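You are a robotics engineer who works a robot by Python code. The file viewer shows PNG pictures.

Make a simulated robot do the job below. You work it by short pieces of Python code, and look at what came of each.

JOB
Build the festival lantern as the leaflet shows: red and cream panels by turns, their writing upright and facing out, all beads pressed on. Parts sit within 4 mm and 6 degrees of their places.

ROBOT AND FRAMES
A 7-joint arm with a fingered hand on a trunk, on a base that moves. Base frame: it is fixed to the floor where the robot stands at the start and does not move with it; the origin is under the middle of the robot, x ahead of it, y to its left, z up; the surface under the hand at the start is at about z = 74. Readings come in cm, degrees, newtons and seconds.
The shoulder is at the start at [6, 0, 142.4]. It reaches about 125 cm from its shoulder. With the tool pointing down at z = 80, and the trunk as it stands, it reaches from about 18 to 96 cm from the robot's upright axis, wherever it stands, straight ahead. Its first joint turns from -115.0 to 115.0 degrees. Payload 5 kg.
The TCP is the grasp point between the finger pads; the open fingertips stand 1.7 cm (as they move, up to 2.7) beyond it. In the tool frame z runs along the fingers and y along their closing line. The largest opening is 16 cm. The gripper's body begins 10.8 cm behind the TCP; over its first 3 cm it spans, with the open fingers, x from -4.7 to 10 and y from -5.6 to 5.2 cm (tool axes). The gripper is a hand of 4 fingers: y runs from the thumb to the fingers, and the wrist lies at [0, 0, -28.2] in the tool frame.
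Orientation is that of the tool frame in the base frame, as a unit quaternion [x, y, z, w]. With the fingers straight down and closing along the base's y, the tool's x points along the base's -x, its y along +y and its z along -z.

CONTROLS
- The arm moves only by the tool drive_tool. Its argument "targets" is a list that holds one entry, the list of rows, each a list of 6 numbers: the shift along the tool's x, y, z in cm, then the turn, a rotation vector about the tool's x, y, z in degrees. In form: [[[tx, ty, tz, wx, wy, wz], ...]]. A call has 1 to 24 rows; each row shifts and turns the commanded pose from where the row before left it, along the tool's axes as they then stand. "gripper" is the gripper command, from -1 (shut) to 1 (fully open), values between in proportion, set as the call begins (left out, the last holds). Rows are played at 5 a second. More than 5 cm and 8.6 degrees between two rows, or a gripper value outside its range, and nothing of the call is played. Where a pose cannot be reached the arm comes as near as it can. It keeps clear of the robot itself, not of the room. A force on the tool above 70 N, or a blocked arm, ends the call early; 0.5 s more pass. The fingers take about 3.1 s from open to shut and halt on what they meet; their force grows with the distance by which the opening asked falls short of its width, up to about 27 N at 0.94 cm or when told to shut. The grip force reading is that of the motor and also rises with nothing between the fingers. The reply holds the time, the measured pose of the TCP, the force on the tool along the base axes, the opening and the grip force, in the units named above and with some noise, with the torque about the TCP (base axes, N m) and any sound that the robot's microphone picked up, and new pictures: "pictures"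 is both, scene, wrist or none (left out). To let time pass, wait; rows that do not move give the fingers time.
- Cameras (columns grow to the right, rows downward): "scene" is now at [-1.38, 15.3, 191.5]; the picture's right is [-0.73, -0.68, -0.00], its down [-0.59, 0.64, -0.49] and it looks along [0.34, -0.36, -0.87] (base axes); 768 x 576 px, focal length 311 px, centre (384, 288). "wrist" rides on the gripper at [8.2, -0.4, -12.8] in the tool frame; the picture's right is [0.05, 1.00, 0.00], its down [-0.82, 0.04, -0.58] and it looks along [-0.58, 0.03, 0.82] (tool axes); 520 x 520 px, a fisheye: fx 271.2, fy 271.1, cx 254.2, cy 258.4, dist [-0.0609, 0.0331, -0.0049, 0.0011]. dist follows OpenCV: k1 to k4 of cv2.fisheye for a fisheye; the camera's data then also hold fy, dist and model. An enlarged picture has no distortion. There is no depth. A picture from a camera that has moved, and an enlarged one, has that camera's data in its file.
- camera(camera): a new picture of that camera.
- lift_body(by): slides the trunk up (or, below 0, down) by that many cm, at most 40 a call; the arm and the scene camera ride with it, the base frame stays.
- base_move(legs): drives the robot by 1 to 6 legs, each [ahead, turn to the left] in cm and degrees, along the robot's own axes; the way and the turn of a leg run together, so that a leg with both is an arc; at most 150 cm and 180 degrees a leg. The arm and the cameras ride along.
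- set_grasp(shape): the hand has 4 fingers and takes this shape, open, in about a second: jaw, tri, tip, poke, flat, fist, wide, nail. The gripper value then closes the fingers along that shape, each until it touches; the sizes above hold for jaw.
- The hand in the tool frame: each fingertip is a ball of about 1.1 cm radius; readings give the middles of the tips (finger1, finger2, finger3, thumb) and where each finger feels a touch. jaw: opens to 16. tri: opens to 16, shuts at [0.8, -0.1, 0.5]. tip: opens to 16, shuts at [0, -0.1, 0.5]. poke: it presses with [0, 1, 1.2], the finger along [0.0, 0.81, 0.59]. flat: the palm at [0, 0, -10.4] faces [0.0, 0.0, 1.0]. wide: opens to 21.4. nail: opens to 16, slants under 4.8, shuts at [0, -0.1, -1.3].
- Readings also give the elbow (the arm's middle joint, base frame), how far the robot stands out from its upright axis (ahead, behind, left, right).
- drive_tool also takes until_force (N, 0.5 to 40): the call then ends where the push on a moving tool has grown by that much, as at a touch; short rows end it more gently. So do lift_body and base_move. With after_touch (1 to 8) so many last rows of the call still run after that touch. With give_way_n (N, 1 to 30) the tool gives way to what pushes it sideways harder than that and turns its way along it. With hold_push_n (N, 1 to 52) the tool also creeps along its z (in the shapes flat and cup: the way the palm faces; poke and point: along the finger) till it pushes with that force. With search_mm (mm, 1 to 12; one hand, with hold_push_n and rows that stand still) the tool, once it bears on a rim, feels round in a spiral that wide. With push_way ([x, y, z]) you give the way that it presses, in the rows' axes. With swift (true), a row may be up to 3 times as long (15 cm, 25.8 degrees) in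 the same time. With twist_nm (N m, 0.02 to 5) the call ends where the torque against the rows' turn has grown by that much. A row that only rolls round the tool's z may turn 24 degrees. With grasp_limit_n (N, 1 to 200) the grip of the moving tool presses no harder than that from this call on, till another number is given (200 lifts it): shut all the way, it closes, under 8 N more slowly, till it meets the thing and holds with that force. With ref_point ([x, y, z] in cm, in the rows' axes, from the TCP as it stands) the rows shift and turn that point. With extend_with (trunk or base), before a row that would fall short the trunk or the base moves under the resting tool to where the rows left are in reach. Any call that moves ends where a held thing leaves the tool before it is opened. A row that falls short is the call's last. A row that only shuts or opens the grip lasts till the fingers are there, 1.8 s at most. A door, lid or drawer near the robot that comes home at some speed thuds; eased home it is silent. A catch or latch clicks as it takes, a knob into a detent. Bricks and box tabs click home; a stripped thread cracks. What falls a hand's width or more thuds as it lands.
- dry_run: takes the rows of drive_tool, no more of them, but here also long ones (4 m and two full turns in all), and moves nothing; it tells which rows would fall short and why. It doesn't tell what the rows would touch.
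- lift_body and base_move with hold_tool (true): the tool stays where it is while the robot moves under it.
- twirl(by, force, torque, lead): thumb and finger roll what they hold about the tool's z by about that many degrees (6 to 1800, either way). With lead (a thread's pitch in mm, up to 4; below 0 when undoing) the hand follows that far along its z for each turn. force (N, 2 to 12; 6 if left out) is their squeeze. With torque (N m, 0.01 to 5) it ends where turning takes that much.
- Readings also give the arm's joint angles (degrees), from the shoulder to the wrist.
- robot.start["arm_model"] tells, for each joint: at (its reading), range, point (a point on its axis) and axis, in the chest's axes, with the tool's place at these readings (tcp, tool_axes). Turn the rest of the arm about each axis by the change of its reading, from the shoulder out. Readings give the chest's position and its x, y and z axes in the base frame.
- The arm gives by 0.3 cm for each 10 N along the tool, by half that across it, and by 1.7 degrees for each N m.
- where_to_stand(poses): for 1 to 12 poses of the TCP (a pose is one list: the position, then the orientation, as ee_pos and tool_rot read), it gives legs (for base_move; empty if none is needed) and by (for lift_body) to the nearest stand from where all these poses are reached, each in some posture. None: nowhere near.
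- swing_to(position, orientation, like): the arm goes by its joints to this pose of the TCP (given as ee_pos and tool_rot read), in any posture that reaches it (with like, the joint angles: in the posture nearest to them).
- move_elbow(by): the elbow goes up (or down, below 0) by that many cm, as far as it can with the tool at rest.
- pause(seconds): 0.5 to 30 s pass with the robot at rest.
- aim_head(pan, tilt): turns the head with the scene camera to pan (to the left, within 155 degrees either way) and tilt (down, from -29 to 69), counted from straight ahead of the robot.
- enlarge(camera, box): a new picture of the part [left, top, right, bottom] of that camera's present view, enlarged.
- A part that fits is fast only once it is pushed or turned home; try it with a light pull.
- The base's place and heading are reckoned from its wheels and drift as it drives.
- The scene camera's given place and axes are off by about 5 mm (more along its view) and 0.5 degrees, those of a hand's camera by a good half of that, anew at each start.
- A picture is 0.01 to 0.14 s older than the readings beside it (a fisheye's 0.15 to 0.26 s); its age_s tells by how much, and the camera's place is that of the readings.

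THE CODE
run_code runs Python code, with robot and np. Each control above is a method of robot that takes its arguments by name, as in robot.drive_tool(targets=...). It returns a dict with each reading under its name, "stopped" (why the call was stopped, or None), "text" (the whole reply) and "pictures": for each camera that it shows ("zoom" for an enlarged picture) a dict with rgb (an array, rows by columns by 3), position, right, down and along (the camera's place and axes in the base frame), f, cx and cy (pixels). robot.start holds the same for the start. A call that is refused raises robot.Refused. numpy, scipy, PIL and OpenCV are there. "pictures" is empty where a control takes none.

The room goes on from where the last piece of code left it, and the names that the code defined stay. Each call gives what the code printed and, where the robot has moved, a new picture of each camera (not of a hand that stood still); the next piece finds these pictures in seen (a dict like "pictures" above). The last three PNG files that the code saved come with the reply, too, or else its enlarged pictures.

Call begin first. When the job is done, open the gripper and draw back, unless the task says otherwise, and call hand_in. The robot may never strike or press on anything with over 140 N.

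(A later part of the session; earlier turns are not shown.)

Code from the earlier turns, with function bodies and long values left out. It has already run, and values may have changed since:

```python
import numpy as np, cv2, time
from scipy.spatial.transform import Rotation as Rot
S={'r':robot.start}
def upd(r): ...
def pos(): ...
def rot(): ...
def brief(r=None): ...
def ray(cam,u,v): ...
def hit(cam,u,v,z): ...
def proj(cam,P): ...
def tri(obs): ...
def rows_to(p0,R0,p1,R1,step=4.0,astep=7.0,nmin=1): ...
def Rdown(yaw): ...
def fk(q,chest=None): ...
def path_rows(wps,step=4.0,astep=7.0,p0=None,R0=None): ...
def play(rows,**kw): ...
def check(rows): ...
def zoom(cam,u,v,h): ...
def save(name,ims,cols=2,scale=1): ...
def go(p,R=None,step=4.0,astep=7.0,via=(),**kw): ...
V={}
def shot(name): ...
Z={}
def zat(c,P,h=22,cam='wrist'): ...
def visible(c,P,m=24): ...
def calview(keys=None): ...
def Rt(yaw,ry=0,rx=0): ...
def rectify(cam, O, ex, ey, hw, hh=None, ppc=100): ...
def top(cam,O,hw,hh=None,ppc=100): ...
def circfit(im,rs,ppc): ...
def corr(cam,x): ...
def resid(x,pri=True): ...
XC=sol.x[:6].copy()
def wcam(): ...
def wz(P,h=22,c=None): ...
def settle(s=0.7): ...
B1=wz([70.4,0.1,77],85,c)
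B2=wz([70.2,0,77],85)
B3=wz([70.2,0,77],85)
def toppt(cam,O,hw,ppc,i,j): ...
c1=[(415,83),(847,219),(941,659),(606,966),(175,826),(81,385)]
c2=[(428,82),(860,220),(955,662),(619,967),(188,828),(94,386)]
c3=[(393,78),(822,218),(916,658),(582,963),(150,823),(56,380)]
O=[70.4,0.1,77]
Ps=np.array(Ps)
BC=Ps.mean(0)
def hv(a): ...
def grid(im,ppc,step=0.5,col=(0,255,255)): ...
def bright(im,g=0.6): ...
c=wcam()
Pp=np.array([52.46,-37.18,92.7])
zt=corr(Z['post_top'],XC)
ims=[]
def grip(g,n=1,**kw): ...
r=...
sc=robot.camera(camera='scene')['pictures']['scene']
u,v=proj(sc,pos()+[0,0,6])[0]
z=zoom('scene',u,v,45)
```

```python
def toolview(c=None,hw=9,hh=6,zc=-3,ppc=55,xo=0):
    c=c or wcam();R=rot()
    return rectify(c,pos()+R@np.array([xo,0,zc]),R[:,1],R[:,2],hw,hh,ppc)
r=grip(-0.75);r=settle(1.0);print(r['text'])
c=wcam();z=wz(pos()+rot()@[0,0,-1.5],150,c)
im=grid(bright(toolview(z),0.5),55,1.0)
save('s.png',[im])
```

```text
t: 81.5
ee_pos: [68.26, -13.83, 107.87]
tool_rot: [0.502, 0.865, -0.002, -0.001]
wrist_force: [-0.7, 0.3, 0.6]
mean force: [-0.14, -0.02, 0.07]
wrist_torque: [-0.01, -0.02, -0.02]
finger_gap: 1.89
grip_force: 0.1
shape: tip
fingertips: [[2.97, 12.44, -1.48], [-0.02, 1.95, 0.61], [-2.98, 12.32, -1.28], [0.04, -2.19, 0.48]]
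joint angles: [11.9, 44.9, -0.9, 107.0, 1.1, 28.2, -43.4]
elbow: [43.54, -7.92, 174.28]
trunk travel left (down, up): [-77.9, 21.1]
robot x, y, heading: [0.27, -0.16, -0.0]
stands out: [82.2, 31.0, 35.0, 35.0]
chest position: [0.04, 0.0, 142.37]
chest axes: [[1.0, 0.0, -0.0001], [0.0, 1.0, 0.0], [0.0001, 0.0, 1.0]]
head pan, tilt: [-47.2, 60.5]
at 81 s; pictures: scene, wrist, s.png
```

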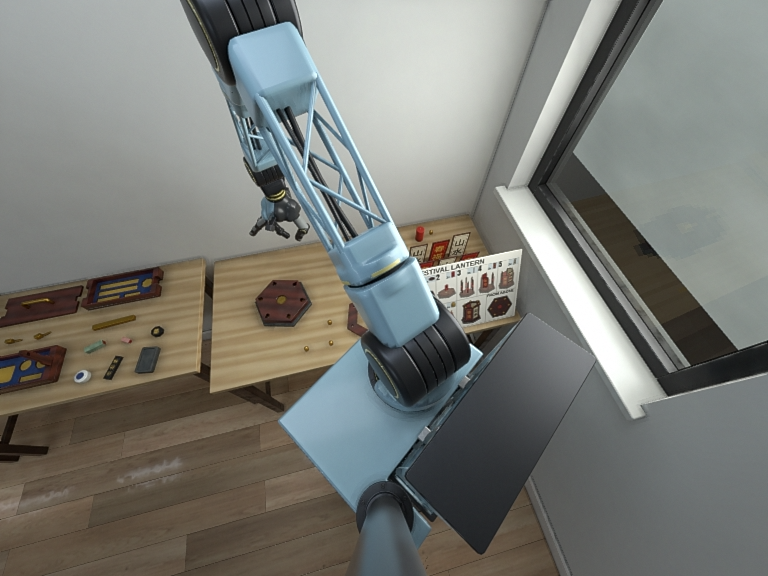

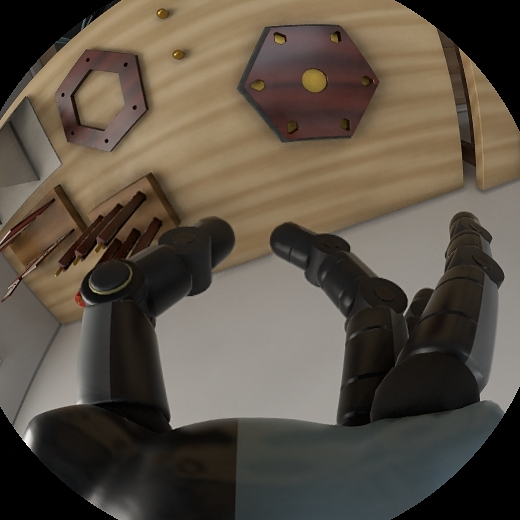

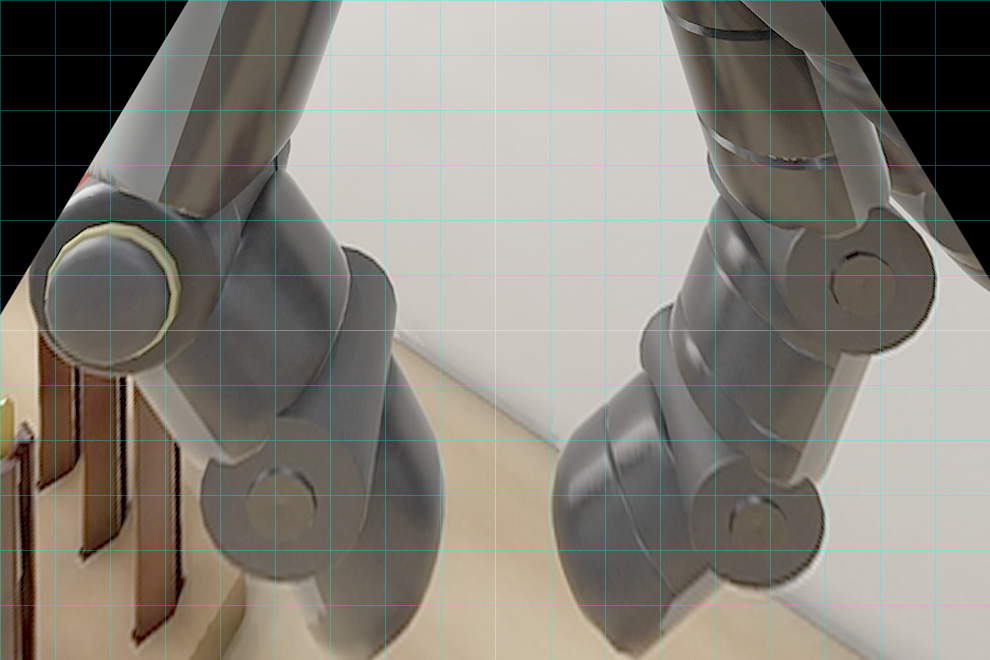

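```python
grip(0.0)
EU=hv(57);EW=hv(-33)
def uw(P): P=np.array(P);return np.array([P@EU,P@EW,P[2]])
def xy(u,w,z): return u*EU+w*EW+np.array([0,0,z])
go([50,-64,106],Rdown(-33),via=[([58,-40,110],Rdown(-33))]);settle();brief()
c1=wcam();C1=wz([49.5,-66.2,78],40,c1)
go([42,-58,106],Rdown(-10));settle();brief()
c2=wcam();C2=wz([49.5,-66.2,78],40,c2)
save('s.png',[c1['rgb'],C1['rgb'],c2['rgb'],C2['rgb']])
```

```text
t 87.0 pos [49.94, -64.3, 105.79] rot [0.283, 0.959, 0.002, 0.001] F [0.4, -0.5, 0.8] T [0.0, 0.01, 0.01] gap 7.92 gf 0.0 stop None
t 89.0 pos [42.14, -57.68, 106.14] rot [0.086, 0.996, -0.001, 0.001] F [0.2, -0.1, 0.4] T [0.0, 0.0, -0.01] gap 7.92 gf 0.0 stop None
at 89 s; pictures: scene, wrist, s.png
```

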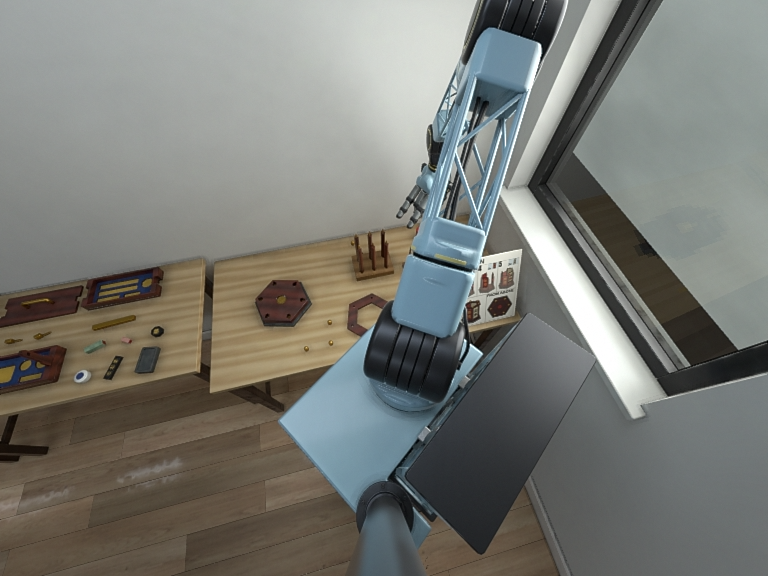

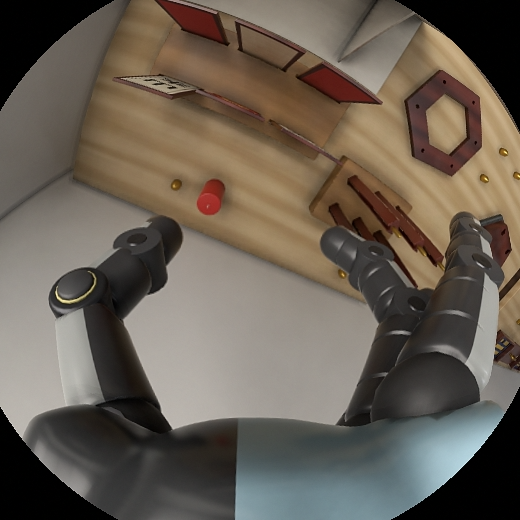

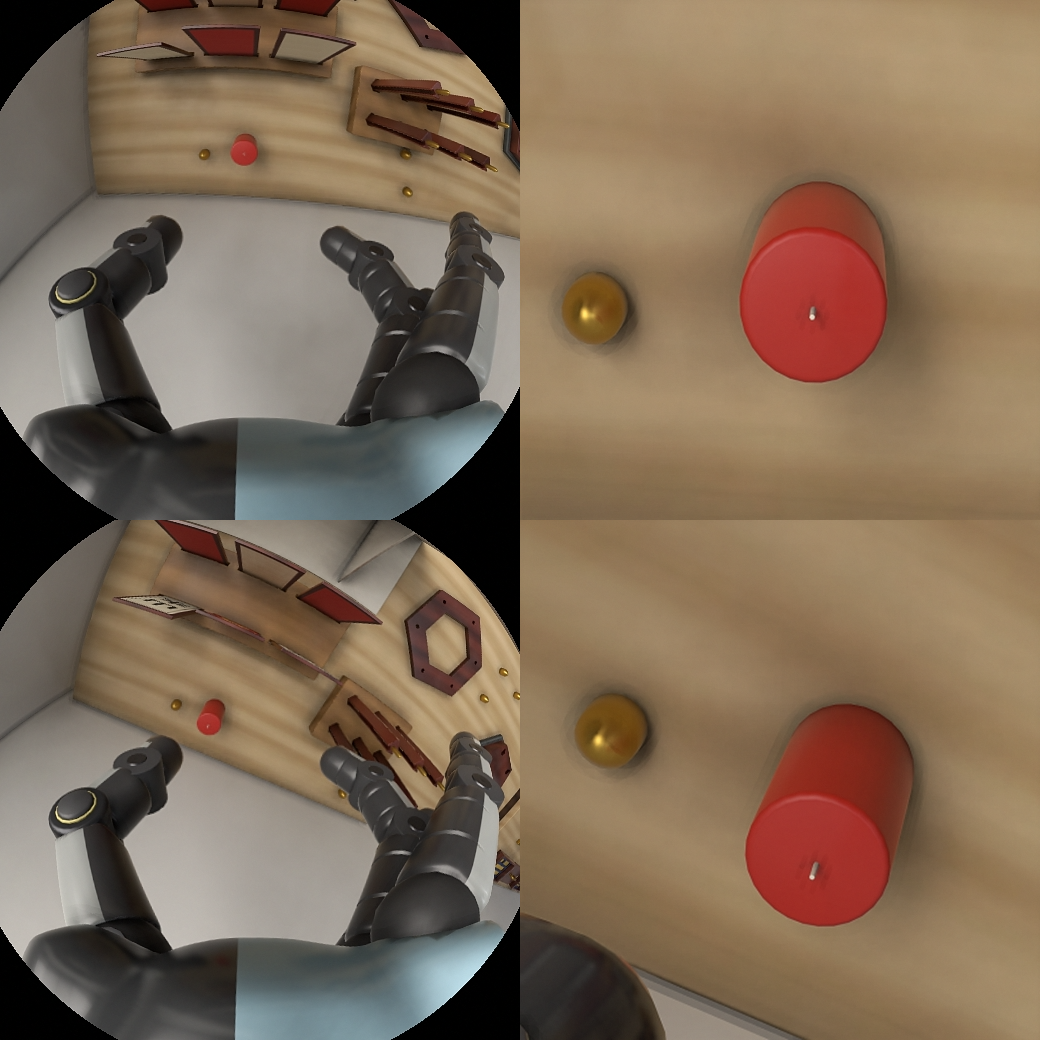

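```python
P,res=tri([(C1,292.5,307),(C2,296,343)]);print('wick base',P,res,uw(P))
P,res=tri([(C1,292,317),(C2,292,357)]);print('wick tip',P,res,uw(P))
for C,a,b in [(C1,(221,303),(367,303)),(C2,(226,335),(371,345))]:
    A=hit(C,*a,80.3);B=hit(C,*b,80.3);print(np.linalg.norm(A-B),(A+B)/2)
P,res=tri([(C1,75,308),(C2,92,211)]);print('bead6',P,res,uw(P))
a=corr(V['a'],XC);w2=corr(V['w2'],XC)
for nm,o in dict(pl1=[(c1,96,55),(c2,113,77),(a,104,140),(w2,177,282)],pl3=[(c1,355,42),(a,332,132),(w2,334,282)],pf1=[(a,101,63),(w2,170,231)],pf3=[(a,340,63),(w2,344,240),(c2,382,102)]).items():
    P,res=tri(o);print(nm,P,res,uw(P))
print('table back',uw(hit(c1,97,191,74)),uw(hit(c1,300,199,74)),uw(hit(c1,440,219,74)),'side',uw(hit(c1,88,60,74)))
save('s.png',[bright(wz(xy(-28,87,74),70)['rgb'])])
print(robot.aim_head(pan=-55,tilt=45)['stopped'])
```

```text
wick base [ 49.55  -65.174  82.274] [0.09 0.09] [-27.672  77.053  82.274]
wick tip [ 49.622 -65.198  82.947] [0.096 0.096] [-27.654  77.126  82.947]
3.798193889013562 [ 49.816 -65.458  80.3  ]
3.8641278003018087 [ 50.346 -65.467  80.3  ]
bead6 [ 47.663 -71.566  76.088] [0.104 0.104] [-34.061  78.951  76.088]
pl1 [ 28.756 -71.304  90.658] [0.278 0.076 0.34  0.082] [-44.139  62.952  90.658]
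pl3 [ 42.142 -47.719  90.433] [0.373 0.438 0.198] [-17.068  61.333  90.433]
pf1 [ 20.349 -66.204  89.931] [0.056 0.056] [-44.441  53.123  89.931]
pf3 [ 35.172 -43.006  89.917] [0.308 0.273 0.343] [-16.912  52.921  89.917]
table back [-56.862  86.048  74.   ] [-17.527  86.621  74.   ] [15.59  86.613 74.   ] side [-56.627  59.874  74.   ]
None
at 90 s; pictures: scene, wrist, s.png
```

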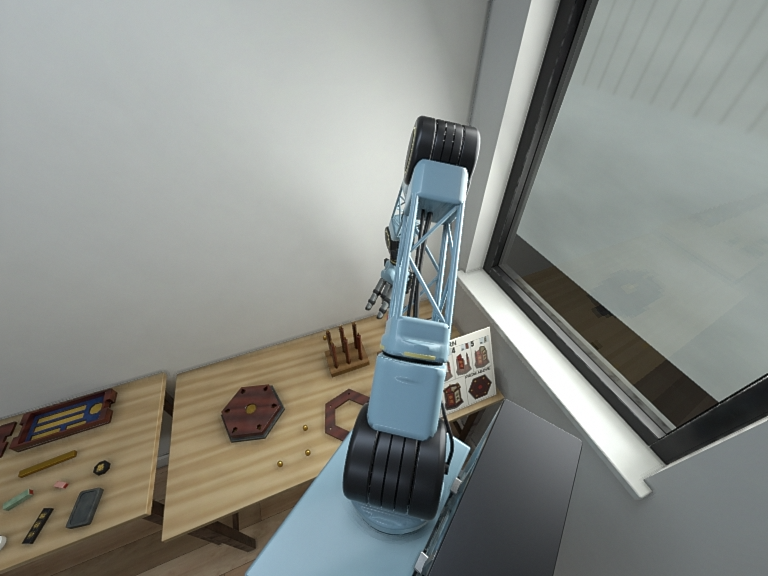

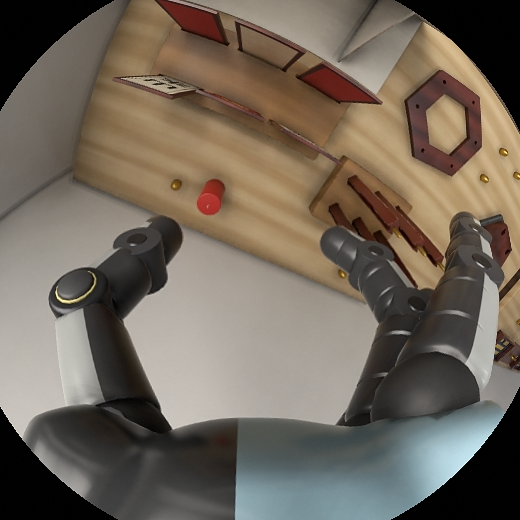

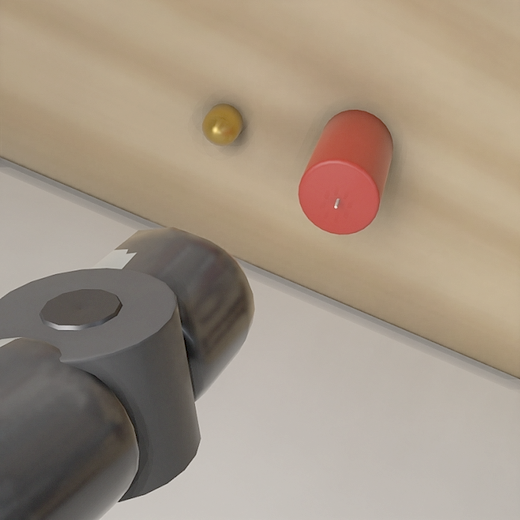

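```python
robot.aim_head(pan=-25,tilt=58)
def err(p,R):
    return np.array(p,float)-pos(),np.degrees(Rot.from_matrix(R@rot().T).as_rotvec())
def fine(p,R=None,tol=0.04,atol=0.2,n=4,verbose=False,**kw):
    R=rot() if R is None else R
    for i in range(n):
        e,a=err(p,R)
        if verbose: print('  err',e,a)
        if np.linalg.norm(e)<tol and np.linalg.norm(a)<atol: break
        rows=rows_to(pos(),rot(),p,R,step=1.0,astep=3)+[[0]*6]*2
        r=play(rows,**kw)
        if r['stopped']: break
    e,a=err(p,R)
    if verbose: print('  end',e,a)
    return e,a
go([49.7,-65.3,104],Rdown(-33))
go([49.7,-65.3,90],Rdown(-33),step=2);settle()
fine([49.7,-65.3,90],Rdown(-33),verbose=True);settle();print(S['r']['text'])
c3=wcam();C3=wz([49.6,-65.3,80],50,c3)
save('s.png',[C3['rgb']])
```

```text
err [-0.25 -0.07 -0.28] [-0.142 -0.077 -0.008]
  err [-0.05 -0.03  0.07] [-0.142 -0.077 -0.008]
  err [ 0.08  0.07 -0.09] [ 0.679  0.277 -0.008]
  err [-0.16 -0.03  0.14] [-0.252 -0.045 -0.008]
  end [ 0.17 -0.1   0.13] [-0.142 -0.077 -0.008]
t: 99.0
ee_pos: [49.53, -65.2, 89.88]
tool_rot: [0.284, 0.959, 0.001, -0.001]
wrist_force: [0.0, -1.0, 0.4]
mean force: [-0.07, -0.22, 0.11]
wrist_torque: [0.0, -0.01, -0.01]
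finger_gap: 7.92
grip_force: 0.0
shape: tip
fingertips: [[2.97, 12.44, -1.48], [-0.08, 5.02, 0.6], [-2.98, 12.32, -1.28], [0.0, -5.23, 0.42]]
joint angles: [61.3, 72.3, 8.4, 73.5, -13.9, 35.2, -104.3]
elbow: [29.94, -42.52, 153.64]
trunk travel left (down, up): [-77.9, 21.1]
robot x, y, heading: [0.27, -0.16, -0.0]
stands out: [60.5, 31.0, 35.0, 73.9]
chest position: [0.03, -0.04, 142.36]
chest axes: [[1.0, 0.0, -0.0001], [0.0, 1.0, 0.0003], [0.0001, -0.0003, 1.0]]
head pan, tilt: [-25.1, 58.0]
at 99 s; pictures: scene, wrist, s.png
```

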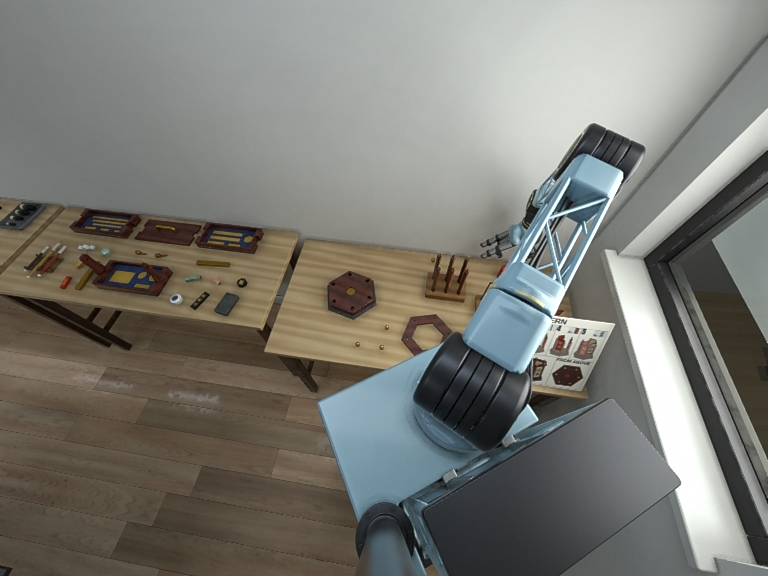

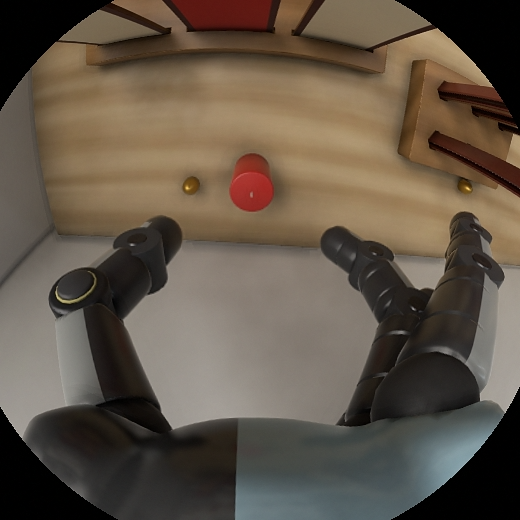

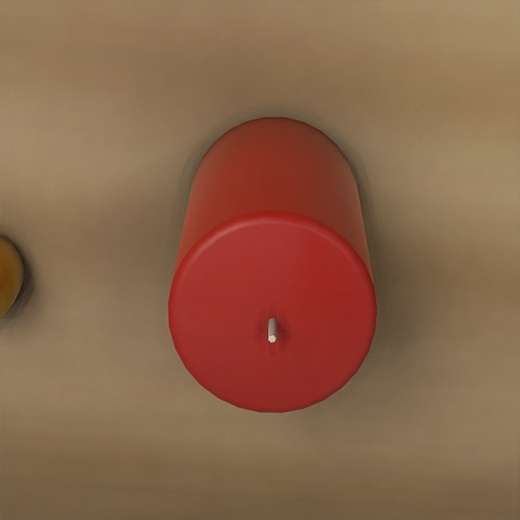

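```python
P,res=tri([(C1,292.5,307),(C2,296,343),(C3,272,320)]);print('wick base',P,res)
for z in (80.5,81,81.5):
    A=hit(C3,168,312,z);B=hit(C3,377,312,z);print(z,np.linalg.norm(A-B),(A+B)/2,(hit(C3,272,212,z)+hit(C3,272,412,z))/2)
print('foot near edge',uw(hit(C3,272,117,74)), uw(P))
p0=pos()
for d in ([0.05,0,0],)*6+([-0.05,0,0],)*6+([0,0.05,0],)*6+([0,-0.05,0],)*6:
    r=upd(robot.drive_tool(targets=[[list(d)+[0,0,0],[0]*6]]))
    print(d,r['t'],rot().T@(pos()-p0),r['joint angles'])
```

```text
wick base [ 49.564 -65.135  82.261] [0.132 0.048 0.084]
80.5 3.850894945217587 [ 50.047 -65.324  80.5  ] [ 50.124 -65.377  80.5  ]
81 3.763554283074496 [ 49.882 -65.225  81.   ] [ 49.957 -65.277  81.   ]
81.5 3.676213620931386 [ 49.716 -65.127  81.5  ] [ 49.789 -65.178  81.5  ]
foot near edge [-27.714  75.649  74.   ] [-27.633  77.043  82.261]
[0.05, 0, 0] 99.5 [-0.018 -0.083 -0.14 ] [61.3, 72.3, 8.4, 73.5, -13.9, 35.3, -104.3]
[0.05, 0, 0] 100.1 [ 0.037 -0.035 -0.14 ] [61.4, 72.2, 8.4, 73.7, -13.9, 35.1, -104.3]
[0.05, 0, 0] 100.6 [ 0.057 -0.096 -0.08 ] [61.3, 72.2, 8.3, 73.8, -13.9, 35.1, -104.2]
[0.05, 0, 0] 101.1 [ 0.167 -0.    -0.23 ] [61.3, 72.2, 8.3, 73.9, -13.9, 35.0, -104.3]
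[0.05, 0, 0] 101.6 [ 0.162 -0.009 -0.24 ] [61.4, 72.2, 8.3, 73.9, -13.9, 35.0, -104.3]
[0.05, 0, 0] 102.1 [ 0.317  0.01  -0.249] [61.4, 72.1, 8.3, 74.1, -13.9, 34.9, -104.3]
[-0.05, 0, 0] 102.6 [ 0.308  0.015 -0.239] [61.4, 72.1, 8.3, 74.1, -13.9, 34.9, -104.3]
[-0.05, 0, 0] 103.1 [ 0.13   0.035 -0.099] [61.4, 72.2, 8.4, 73.8, -13.9, 35.1, -104.3]
[-0.05, 0, 0] 103.7 [ 0.056 -0.024 -0.29 ] [61.3, 72.1, 8.3, 73.9, -13.9, 35.0, -104.2]
[-0.05, 0, 0] 104.2 [ 0.043 -0.027 -0.27 ] [61.3, 72.1, 8.3, 73.9, -13.9, 35.1, -104.2]
[-0.05, 0, 0] 104.7 [-0.015 -0.061 -0.18 ] [61.3, 72.2, 8.4, 73.8, -13.9, 35.1, -104.2]
[-0.05, 0, 0] 105.2 [-0.099 -0.006 -0.11 ] [61.3, 72.3, 8.4, 73.4, -13.9, 35.3, -104.3]
[0, 0.05, 0] 106.0 [ 0.009 -0.041 -0.12 ] [61.3, 72.3, 8.4, 73.5, -13.9, 35.3, -104.2]
[0, 0.05, 0] 106.5 [-0.057  0.133 -0.19 ] [61.2, 72.3, 8.4, 73.6, -13.9, 35.2, -104.2]
[0, 0.05, 0] 107.0 [-0.048  0.127 -0.18 ] [61.2, 72.3, 8.4, 73.6, -13.9, 35.2, -104.2]
[0, 0.05, 0] 107.5 [-0.246  0.172 -0.26 ] [61.2, 72.2, 8.4, 73.7, -13.9, 35.2, -104.1]
[0, 0.05, 0] 108.0 [-0.011  0.222 -0.19 ] [61.1, 72.2, 8.4, 73.7, -13.9, 35.2, -104.0]
[0, 0.05, 0] 108.8 [-0.056  0.371 -0.29 ] [61.1, 72.1, 8.3, 73.9, -13.9, 35.1, -104.0]
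[0, -0.05, 0] 109.3 [-0.056  0.371 -0.3  ] [61.1, 72.1, 8.3, 73.9, -13.9, 35.1, -104.0]
[0, -0.05, 0] 109.8 [-0.056  0.371 -0.3  ] [61.1, 72.1, 8.3, 73.9, -13.9, 35.1, -104.0]
[0, -0.05, 0] 110.3 [-0.077  0.23  -0.309] [61.2, 72.2, 8.4, 73.8, -13.9, 35.2, -104.1]
[0, -0.05, 0] 110.8 [ 0.038  0.095 -0.29 ] [61.3, 72.1, 8.4, 73.8, -13.9, 35.1, -104.2]
[0, -0.05, 0] 111.3 [ 0.022  0.106 -0.27 ] [61.3, 72.1, 8.4, 73.8, -13.9, 35.2, -104.2]
[0, -0.05, 0] 111.8 [ 0.008  0.103 -0.24 ] [61.3, 72.1, 8.4, 73.8, -13.9, 35.2, -104.2]
at 112 s; pictures: scene, wrist
```

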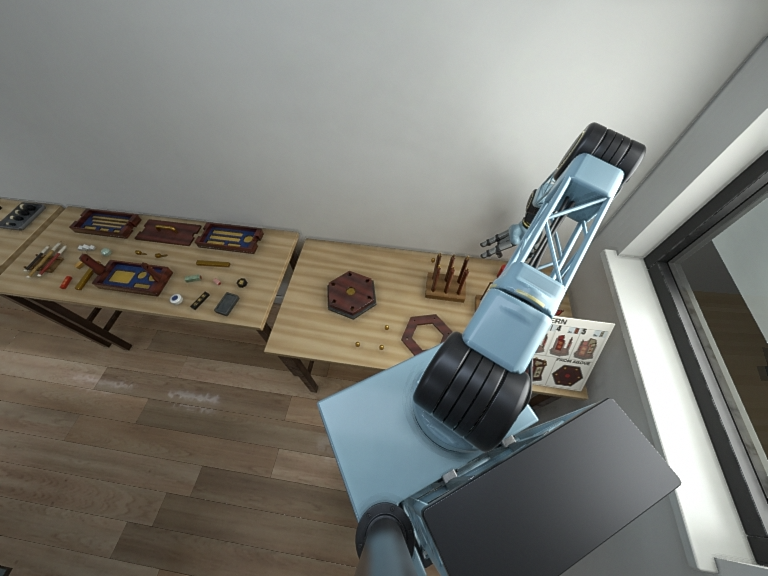

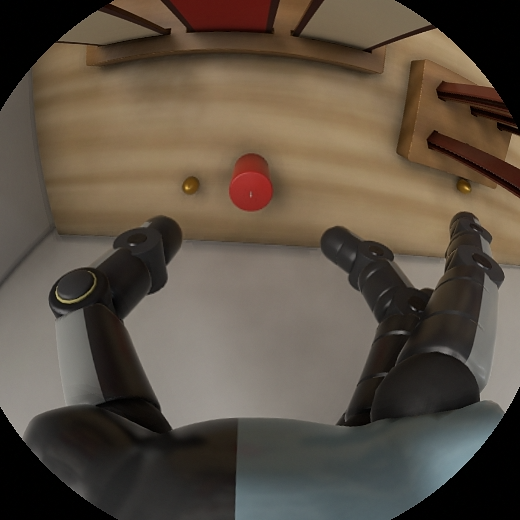

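```python
CMD={'p':pos(),'R':rot()}
def blend(al):
    CMD['p']=CMD['p']+al*(pos()-CMD['p'])
    CMD['R']=Rot.from_rotvec(al*Rot.from_matrix(rot()@CMD['R'].T).as_rotvec()).as_matrix()@CMD['R']
def mv(p,R=None,step=4.0,astep=7.0,via=(),al=None,chk=True,tail=2,**kw):
    R=CMD['R'] if R is None else R; p=np.array(p,float)
    wps=list(via)+[(p,R)]
    L=np.linalg.norm(p-CMD['p'])
    if chk and (L>3 or via or np.linalg.norm(Rot.from_matrix(R@CMD['R'].T).as_rotvec())>0.1):
        ok,t=check(path_rows(wps,100,100,CMD['p'],CMD['R']))
        if not ok: raise Exception(t)
    rows=path_rows(wps,step,astep,CMD['p'],CMD['R'])+[[0]*6]*tail
    r=play(rows,**kw)
    if r['stopped']: blend(1.0)
    else:
        CMD['p']=p;CMD['R']=R
        blend(al if al is not None else (0.6 if L>8 else 0.3))
    return r
def fine(p,R=None,tol=0.06,atol=0.35,n=6,verbose=False,wz_=0.3,**kw):
    R=CMD['R'] if R is None else R
    for i in range(n):
        e,a=err(p,R)
        if verbose: print('  err',e,a)
        if np.linalg.norm(e*[1,1,wz_])<tol and np.linalg.norm(a)<atol: break
        r=mv(p,R,step=1,astep=3,al=0.4,**kw)
        if r['stopped']: break
    return err(p,R)
def touches(r=None):
    r=r or S['r'];return [l for l in r['text'].split('\n') if 'touch' in l or 'sound' in l or 'heard' in l]
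Pc=np.array([49.7,-65.15,79.6]);Rc=Rdown(-33)
grip(-0.1)
mv(Pc+[0,0,5],Rc,step=2)
r=mv(Pc,Rc,step=1,until_force=5);print(fine(Pc,Rc,tol=0.12));brief()
im0=wcam()['rgb']
r=grip(-1,3,grasp_limit_n=10);r=settle();print(r['text'])
save('s.png',[im0,wcam()['rgb']])
```

```text
(array([-0.09,  0.01,  0.1 ]), array([-0.142, -0.077, -0.008]))
t 117.2 pos [49.79, -65.16, 79.5] rot [0.284, 0.959, 0.001, -0.001] F [-0.1, -1.0, -1.0] T [-0.04, 0.03, 0.0] gap 7.16 gf 0.1 stop None
t: 120.8
ee_pos: [49.79, -65.19, 79.45]
tool_rot: [0.284, 0.959, 0.001, -0.001]
wrist_force: [-0.3, 0.8, -0.6]
mean force: [0.32, -0.36, 0.03]
wrist_torque: [-0.01, 0.01, 0.05]
finger_gap: 3.36
grip_force: 10.2
shape: tip
fingertips: [[2.99, 9.83, 0.44], [-0.07, 2.6, 0.6], [-2.97, 10.19, 0.14], [0.05, -2.87, 0.42]]
touch: [-, [-0.06, 1.77, 0.58], -, [-0.24, -1.81, 0.36]]
joint angles: [60.6, 83.3, 8.1, 64.4, -14.7, 33.4, -104.3]
elbow: [31.11, -43.35, 144.04]
trunk travel left (down, up): [-77.9, 21.1]
robot x, y, heading: [0.27, -0.16, -0.0]
stands out: [59.5, 31.0, 35.0, 73.0]
chest position: [0.03, -0.04, 142.36]
chest axes: [[1.0, 0.0, -0.0001], [0.0, 1.0, 0.0003], [0.0001, -0.0003, 1.0]]
head pan, tilt: [-25.1, 58.0]
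at 121 s; pictures: scene, wrist, s.png
```

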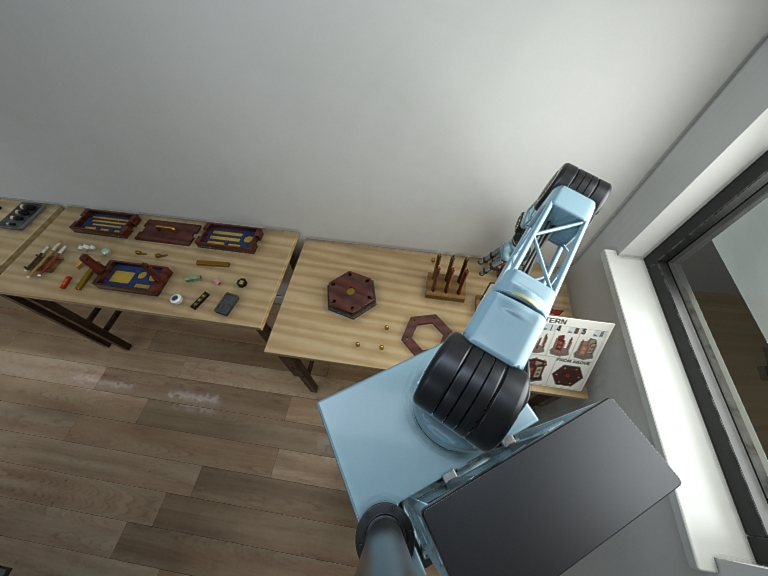

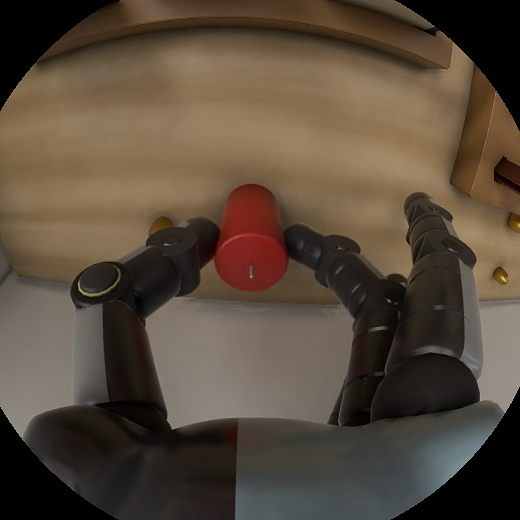

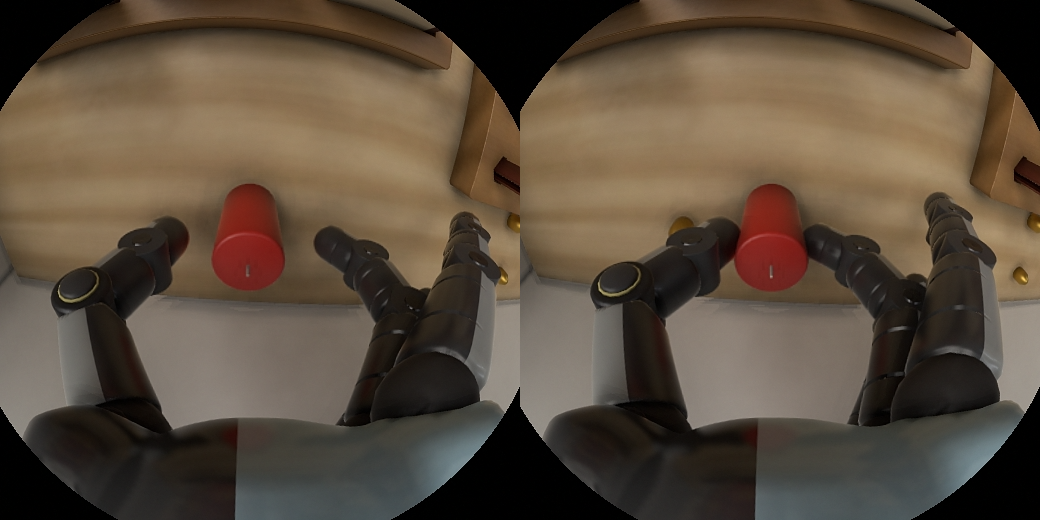

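```python
mv(CMD['p']+[0,0,4],step=1);brief()
mv([49.7,-65.15,108],step=3)
Rp=Rdown(-20)
mv([70,0.05,95],Rp,via=[([62,-35,108],Rdown(-30)),([70,-5,104],Rp)],step=3.5)
mv([70,0.05,86],Rp,step=2);fine([70,0.05,86],Rp);settle();print(S['r']['text'])
c=wcam();z=wz(pos()+[0,0,-3],60,c)
def circ(P,r,R=np.eye(3),n=48):
    t=np.linspace(0,2*np.pi,n+1);return np.array(P)+np.stack([r*np.cos(t),r*np.sin(t),0*t],1)@R.T
def draw(cam,polys,im=None,cols=None,sc=1):
    im=np.ascontiguousarray(cam['rgb'] if im is None else im).copy()
    if sc!=1: im=cv2.resize(im,None,fx=sc,fy=sc,interpolation=cv2.INTER_CUBIC)
    cols=cols or [(0,255,0),(0,255,255),(255,255,0),(255,0,255)]
    for i,P in enumerate(polys):
        uv=proj(cam,P)*sc-0.5
        cv2.polylines(im,[np.round(uv*16).astype(np.int32)],False,cols[i%len(cols)],1,cv2.LINE_AA,4)
    return im
R=rot()
save('s.png',[draw(z,[circ(BC,2.02),circ(pos()+R@[0,0,5.3],1.8,R),circ(pos()+R@[0,0,-2.5],1.8,R)],sc=2)])
```

```text
t 122.3 pos [49.71, -65.06, 83.49] rot [0.284, 0.959, 0.001, -0.001] F [0.3, 0.8, 0.0] T [0.06, 0.0, -0.02] gap 3.36 gf 10.3 stop None
t: 136.7
ee_pos: [70.09, 0.16, 85.96]
tool_rot: [0.174, 0.985, 0.0, -0.003]
wrist_force: [0.4, -0.8, -0.9]
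mean force: [0.25, 0.05, -0.87]
wrist_torque: [0.01, 0.0, 0.0]
finger_gap: 3.36
grip_force: 10.0
shape: tip
fingertips: [[2.99, 9.83, 0.44], [-0.07, 2.6, 0.6], [-3.0, 10.17, 0.31], [0.05, -2.87, 0.42]]
touch: [-, [-0.07, 1.89, 0.62], -, [-0.07, -1.94, 0.4]]
joint angles: [3.1, 67.7, 4.0, 96.9, -13.7, 16.3, -58.2]
elbow: [53.68, -2.49, 157.23]
trunk travel left (down, up): [-77.9, 21.1]
robot x, y, heading: [0.27, -0.16, -0.0]
stands out: [77.9, 31.0, 35.0, 35.0]
chest position: [0.04, 0.01, 142.37]
chest axes: [[1.0, 0.0, -0.0002], [0.0, 1.0, -0.0001], [0.0002, 0.0001, 1.0]]
head pan, tilt: [-25.1, 58.0]
at 137 s; pictures: scene, wrist, s.png
```

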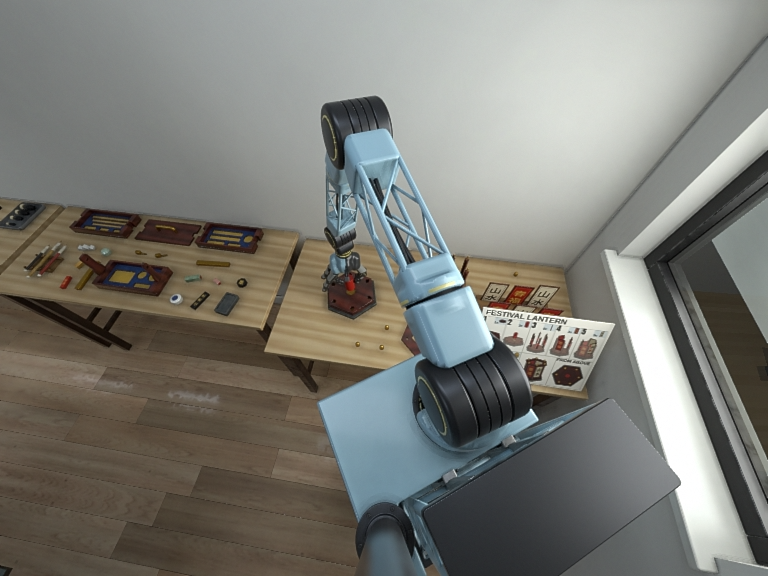

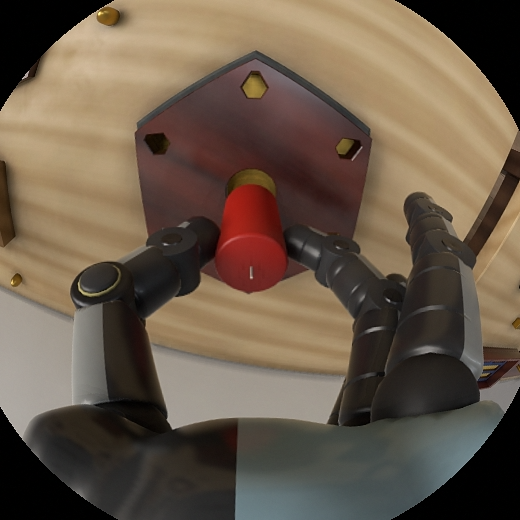

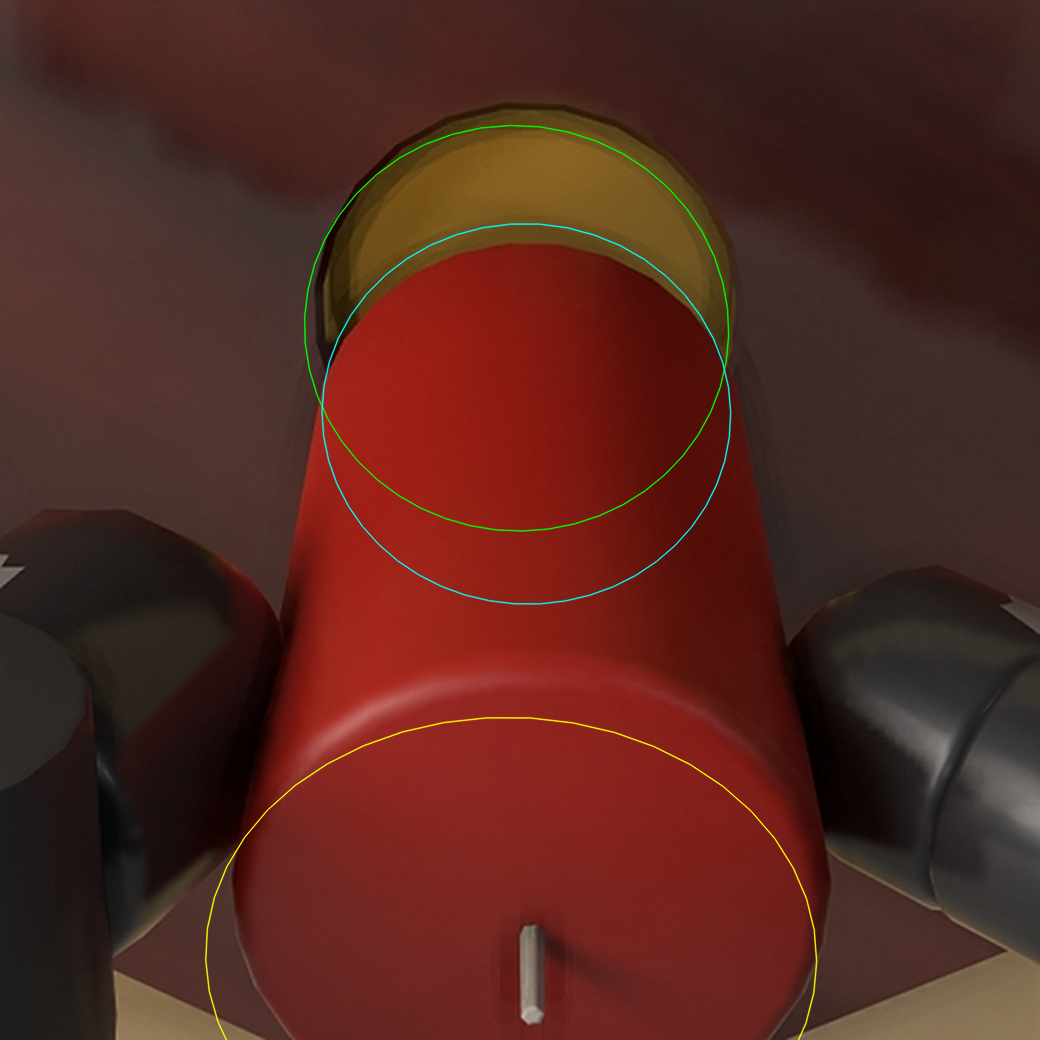

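```python
R=rot()
pt=np.array([70.05,0.15,84.2])+0.1*R[:,0]+0.05*R[:,1]
r=mv(pt,Rp,step=0.5,until_force=2.5);brief();print(fine(pt,Rp));settle()
z=wz(pos()+[0,0,-5],40)
R=rot()
save('s.png',[draw(z,[circ(BC,2.02),circ(pos()+R@[0,0,5.3],1.8,R)],sc=2)])
```

```text
t 138.2 pos [69.92, 0.19, 84.06] rot [0.17, 0.985, -0.002, 0.001] F [-0.3, 0.6, -0.6] T [-0.01, 0.0, 0.03] gap 3.36 gf 9.3 stop None
(array([ 0.003, -0.039, -0.079]), array([ 0.133,  0.093, -0.077]))
at 141 s; pictures: scene, wrist, s.png
```

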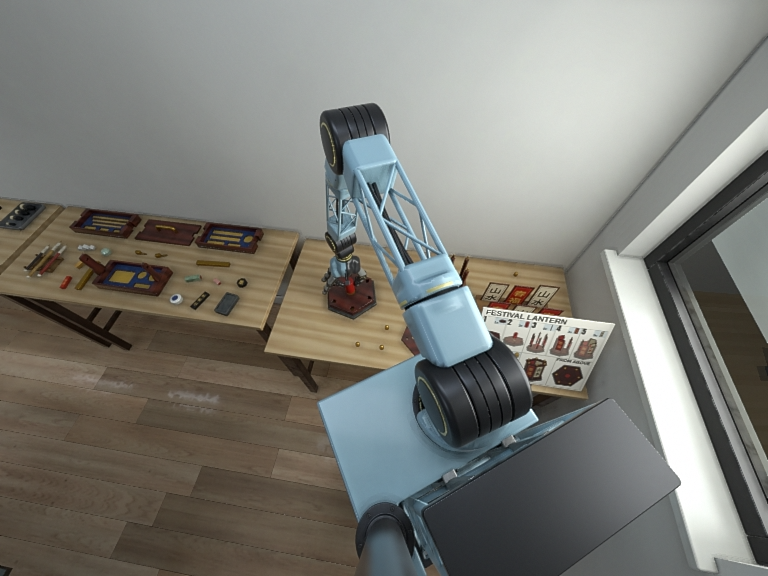

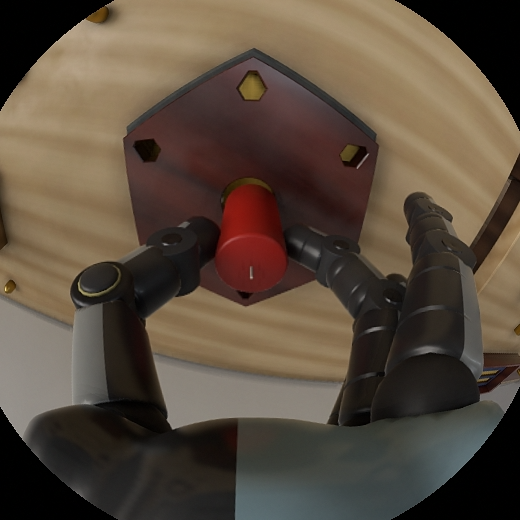

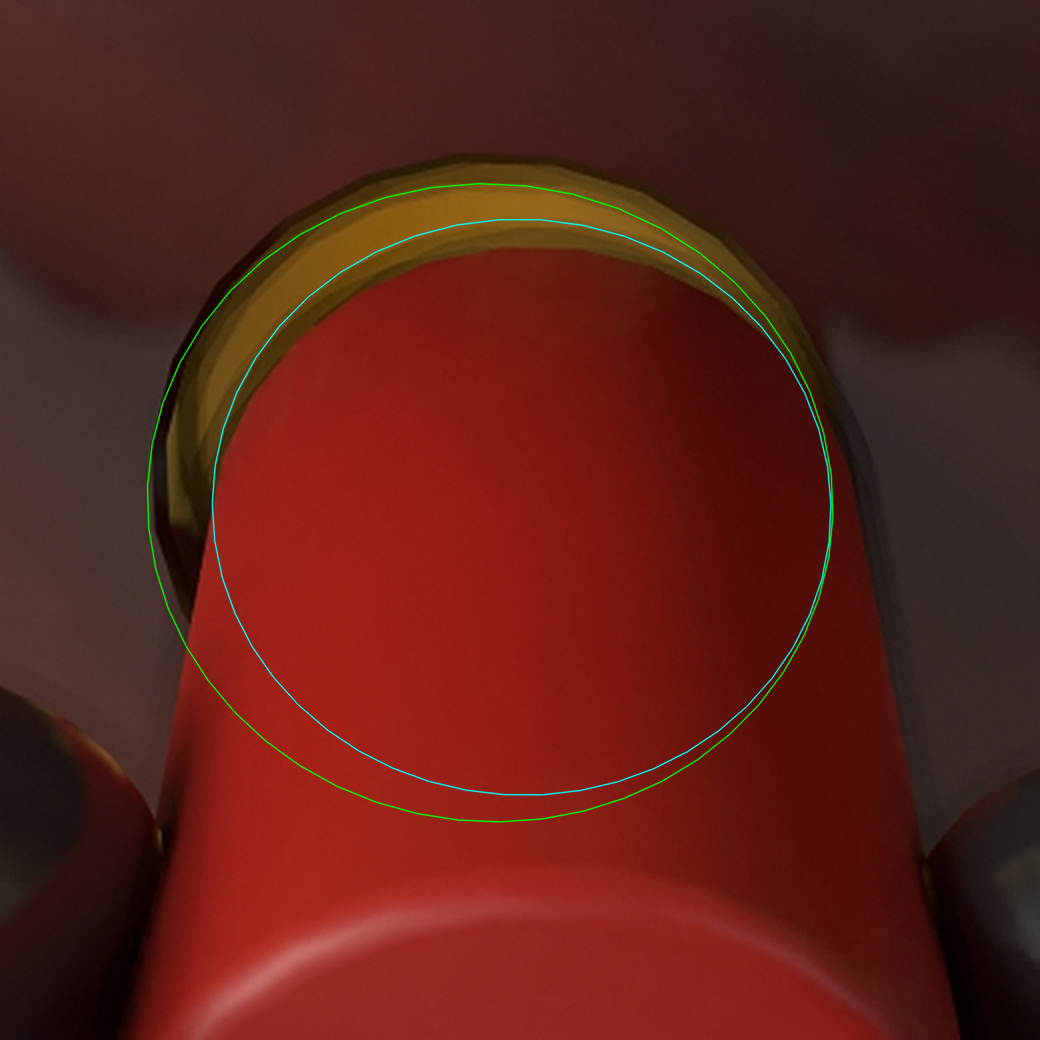

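```python
R=rot()
pt=pos()+0.13*R[:,0]-0.14*R[:,1]
print(fine(pt,Rp))
r=mv(pt+[0,0,-2.5],Rp,step=0.15,until_force=2.5);print(r['text'])
z=wz(pos()+[0,0,-5],40)
save('s.png',[draw(z,[],sc=2)])
```

```text
(array([ 0.   ,  0.113, -0.13 ]), array([ 0.02 ,  0.113, -0.077]))
STOPPED stopped in row 12: the force on the tool changed by as much as was asked; the commanded pose now lies on the row's line, as far along as the tool got
t: 148.6
ee_pos: [69.8, 0.08, 82.97]
tool_rot: [0.173, 0.985, 0.0, 0.001]
wrist_force: [-0.5, 0.2, 0.2]
wrist_torque: [0.03, 0.03, 0.0]
finger_gap: 3.39
grip_force: 9.9
shape: tip
fingertips: [[2.99, 9.83, 0.44], [-0.07, 2.6, 0.6], [-3.0, 10.17, 0.31], [0.05, -2.87, 0.42]]
touch: [-, [-0.06, 1.83, 0.66], -, [-0.09, -1.89, 0.42]]
joint angles: [2.9, 70.7, 3.6, 95.6, -14.2, 14.0, -57.9]
elbow: [54.5, -2.09, 155.05]
joints allow a turn about the tool's z of: [300.0, -160.0]
trunk travel left (down, up): [-77.9, 21.1]
robot x, y, heading: [0.27, -0.16, -0.0]
stands out: [77.5, 31.0, 35.0, 35.0]
chest position: [0.03, 0.01, 142.37]
chest axes: [[1.0, 0.0, -0.0001], [0.0, 1.0, -0.0001], [0.0001, 0.0001, 1.0]]
head pan, tilt: [-25.1, 58.0]
stopped in row 12: the force on the tool changed by as much as was asked; the commanded pose now lies on the row's line, as far along as the tool got
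at 149 s; pictures: scene, wrist, s.png
```

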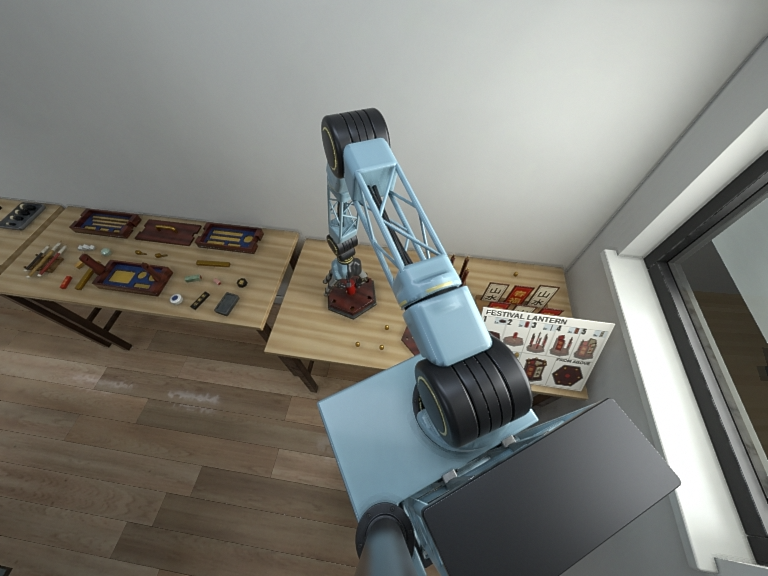

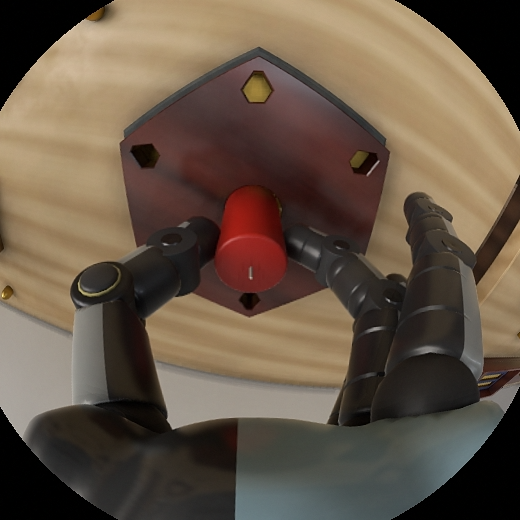

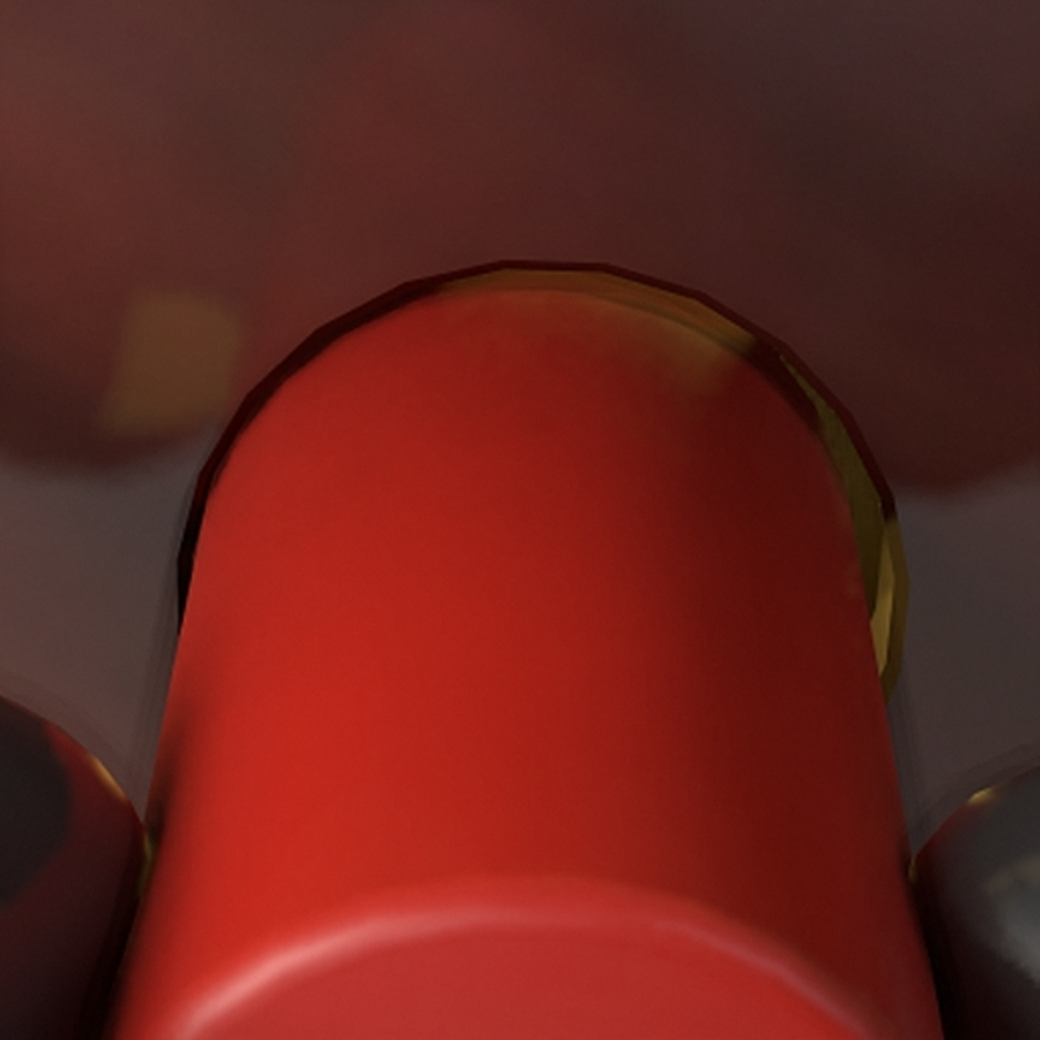

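```python
R=rot()
pt=pos()+0.1*R[:,1]-0.05*R[:,0]
mv(pt+[0,0,0.1],Rp,al=0)
r=mv(pt+[0,0,-1],Rp,step=0.1,until_force=4);brief();settle();print(S['r']['text'].split('\n')[4])
r=grip(-0.2,3);settle();brief()
z=wz(pos()+[0,0,-5],45)
mv([70,0,96],Rp,step=2)
mv([77,-2.6,96],Rp);settle()
z2=wz(BC,50)
save('s.png',[z['rgb'],draw(z2,[circ(BC,2.02)])])
```

```text
STOPPED stopped in row 4: the force on the tool changed by as much as was asked; the commanded pose now lies on the row's line, as far along as the tool got
t 150.5 pos [69.85, 0.15, 82.8] rot [0.172, 0.985, 0.002, -0.003] F [-0.7, -0.8, 1.2] T [-0.01, 0.04, -0.02] gap 3.38 gf 10.3 stop stopped in row 4: the force on the tool changed by as much as was asked; the commanded pose now lies on the row's line, as far along as the tool got
mean force: [-0.34, 0.18, 0.65]
t 153.8 pos [69.86, 0.15, 82.78] rot [0.172, 0.985, 0.002, -0.003] F [0.5, -0.2, 0.0] T [0.0, -0.02, 0.02] gap 6.32 gf 0.0 stop None
at 157 s; pictures: scene, wrist, s.png
```

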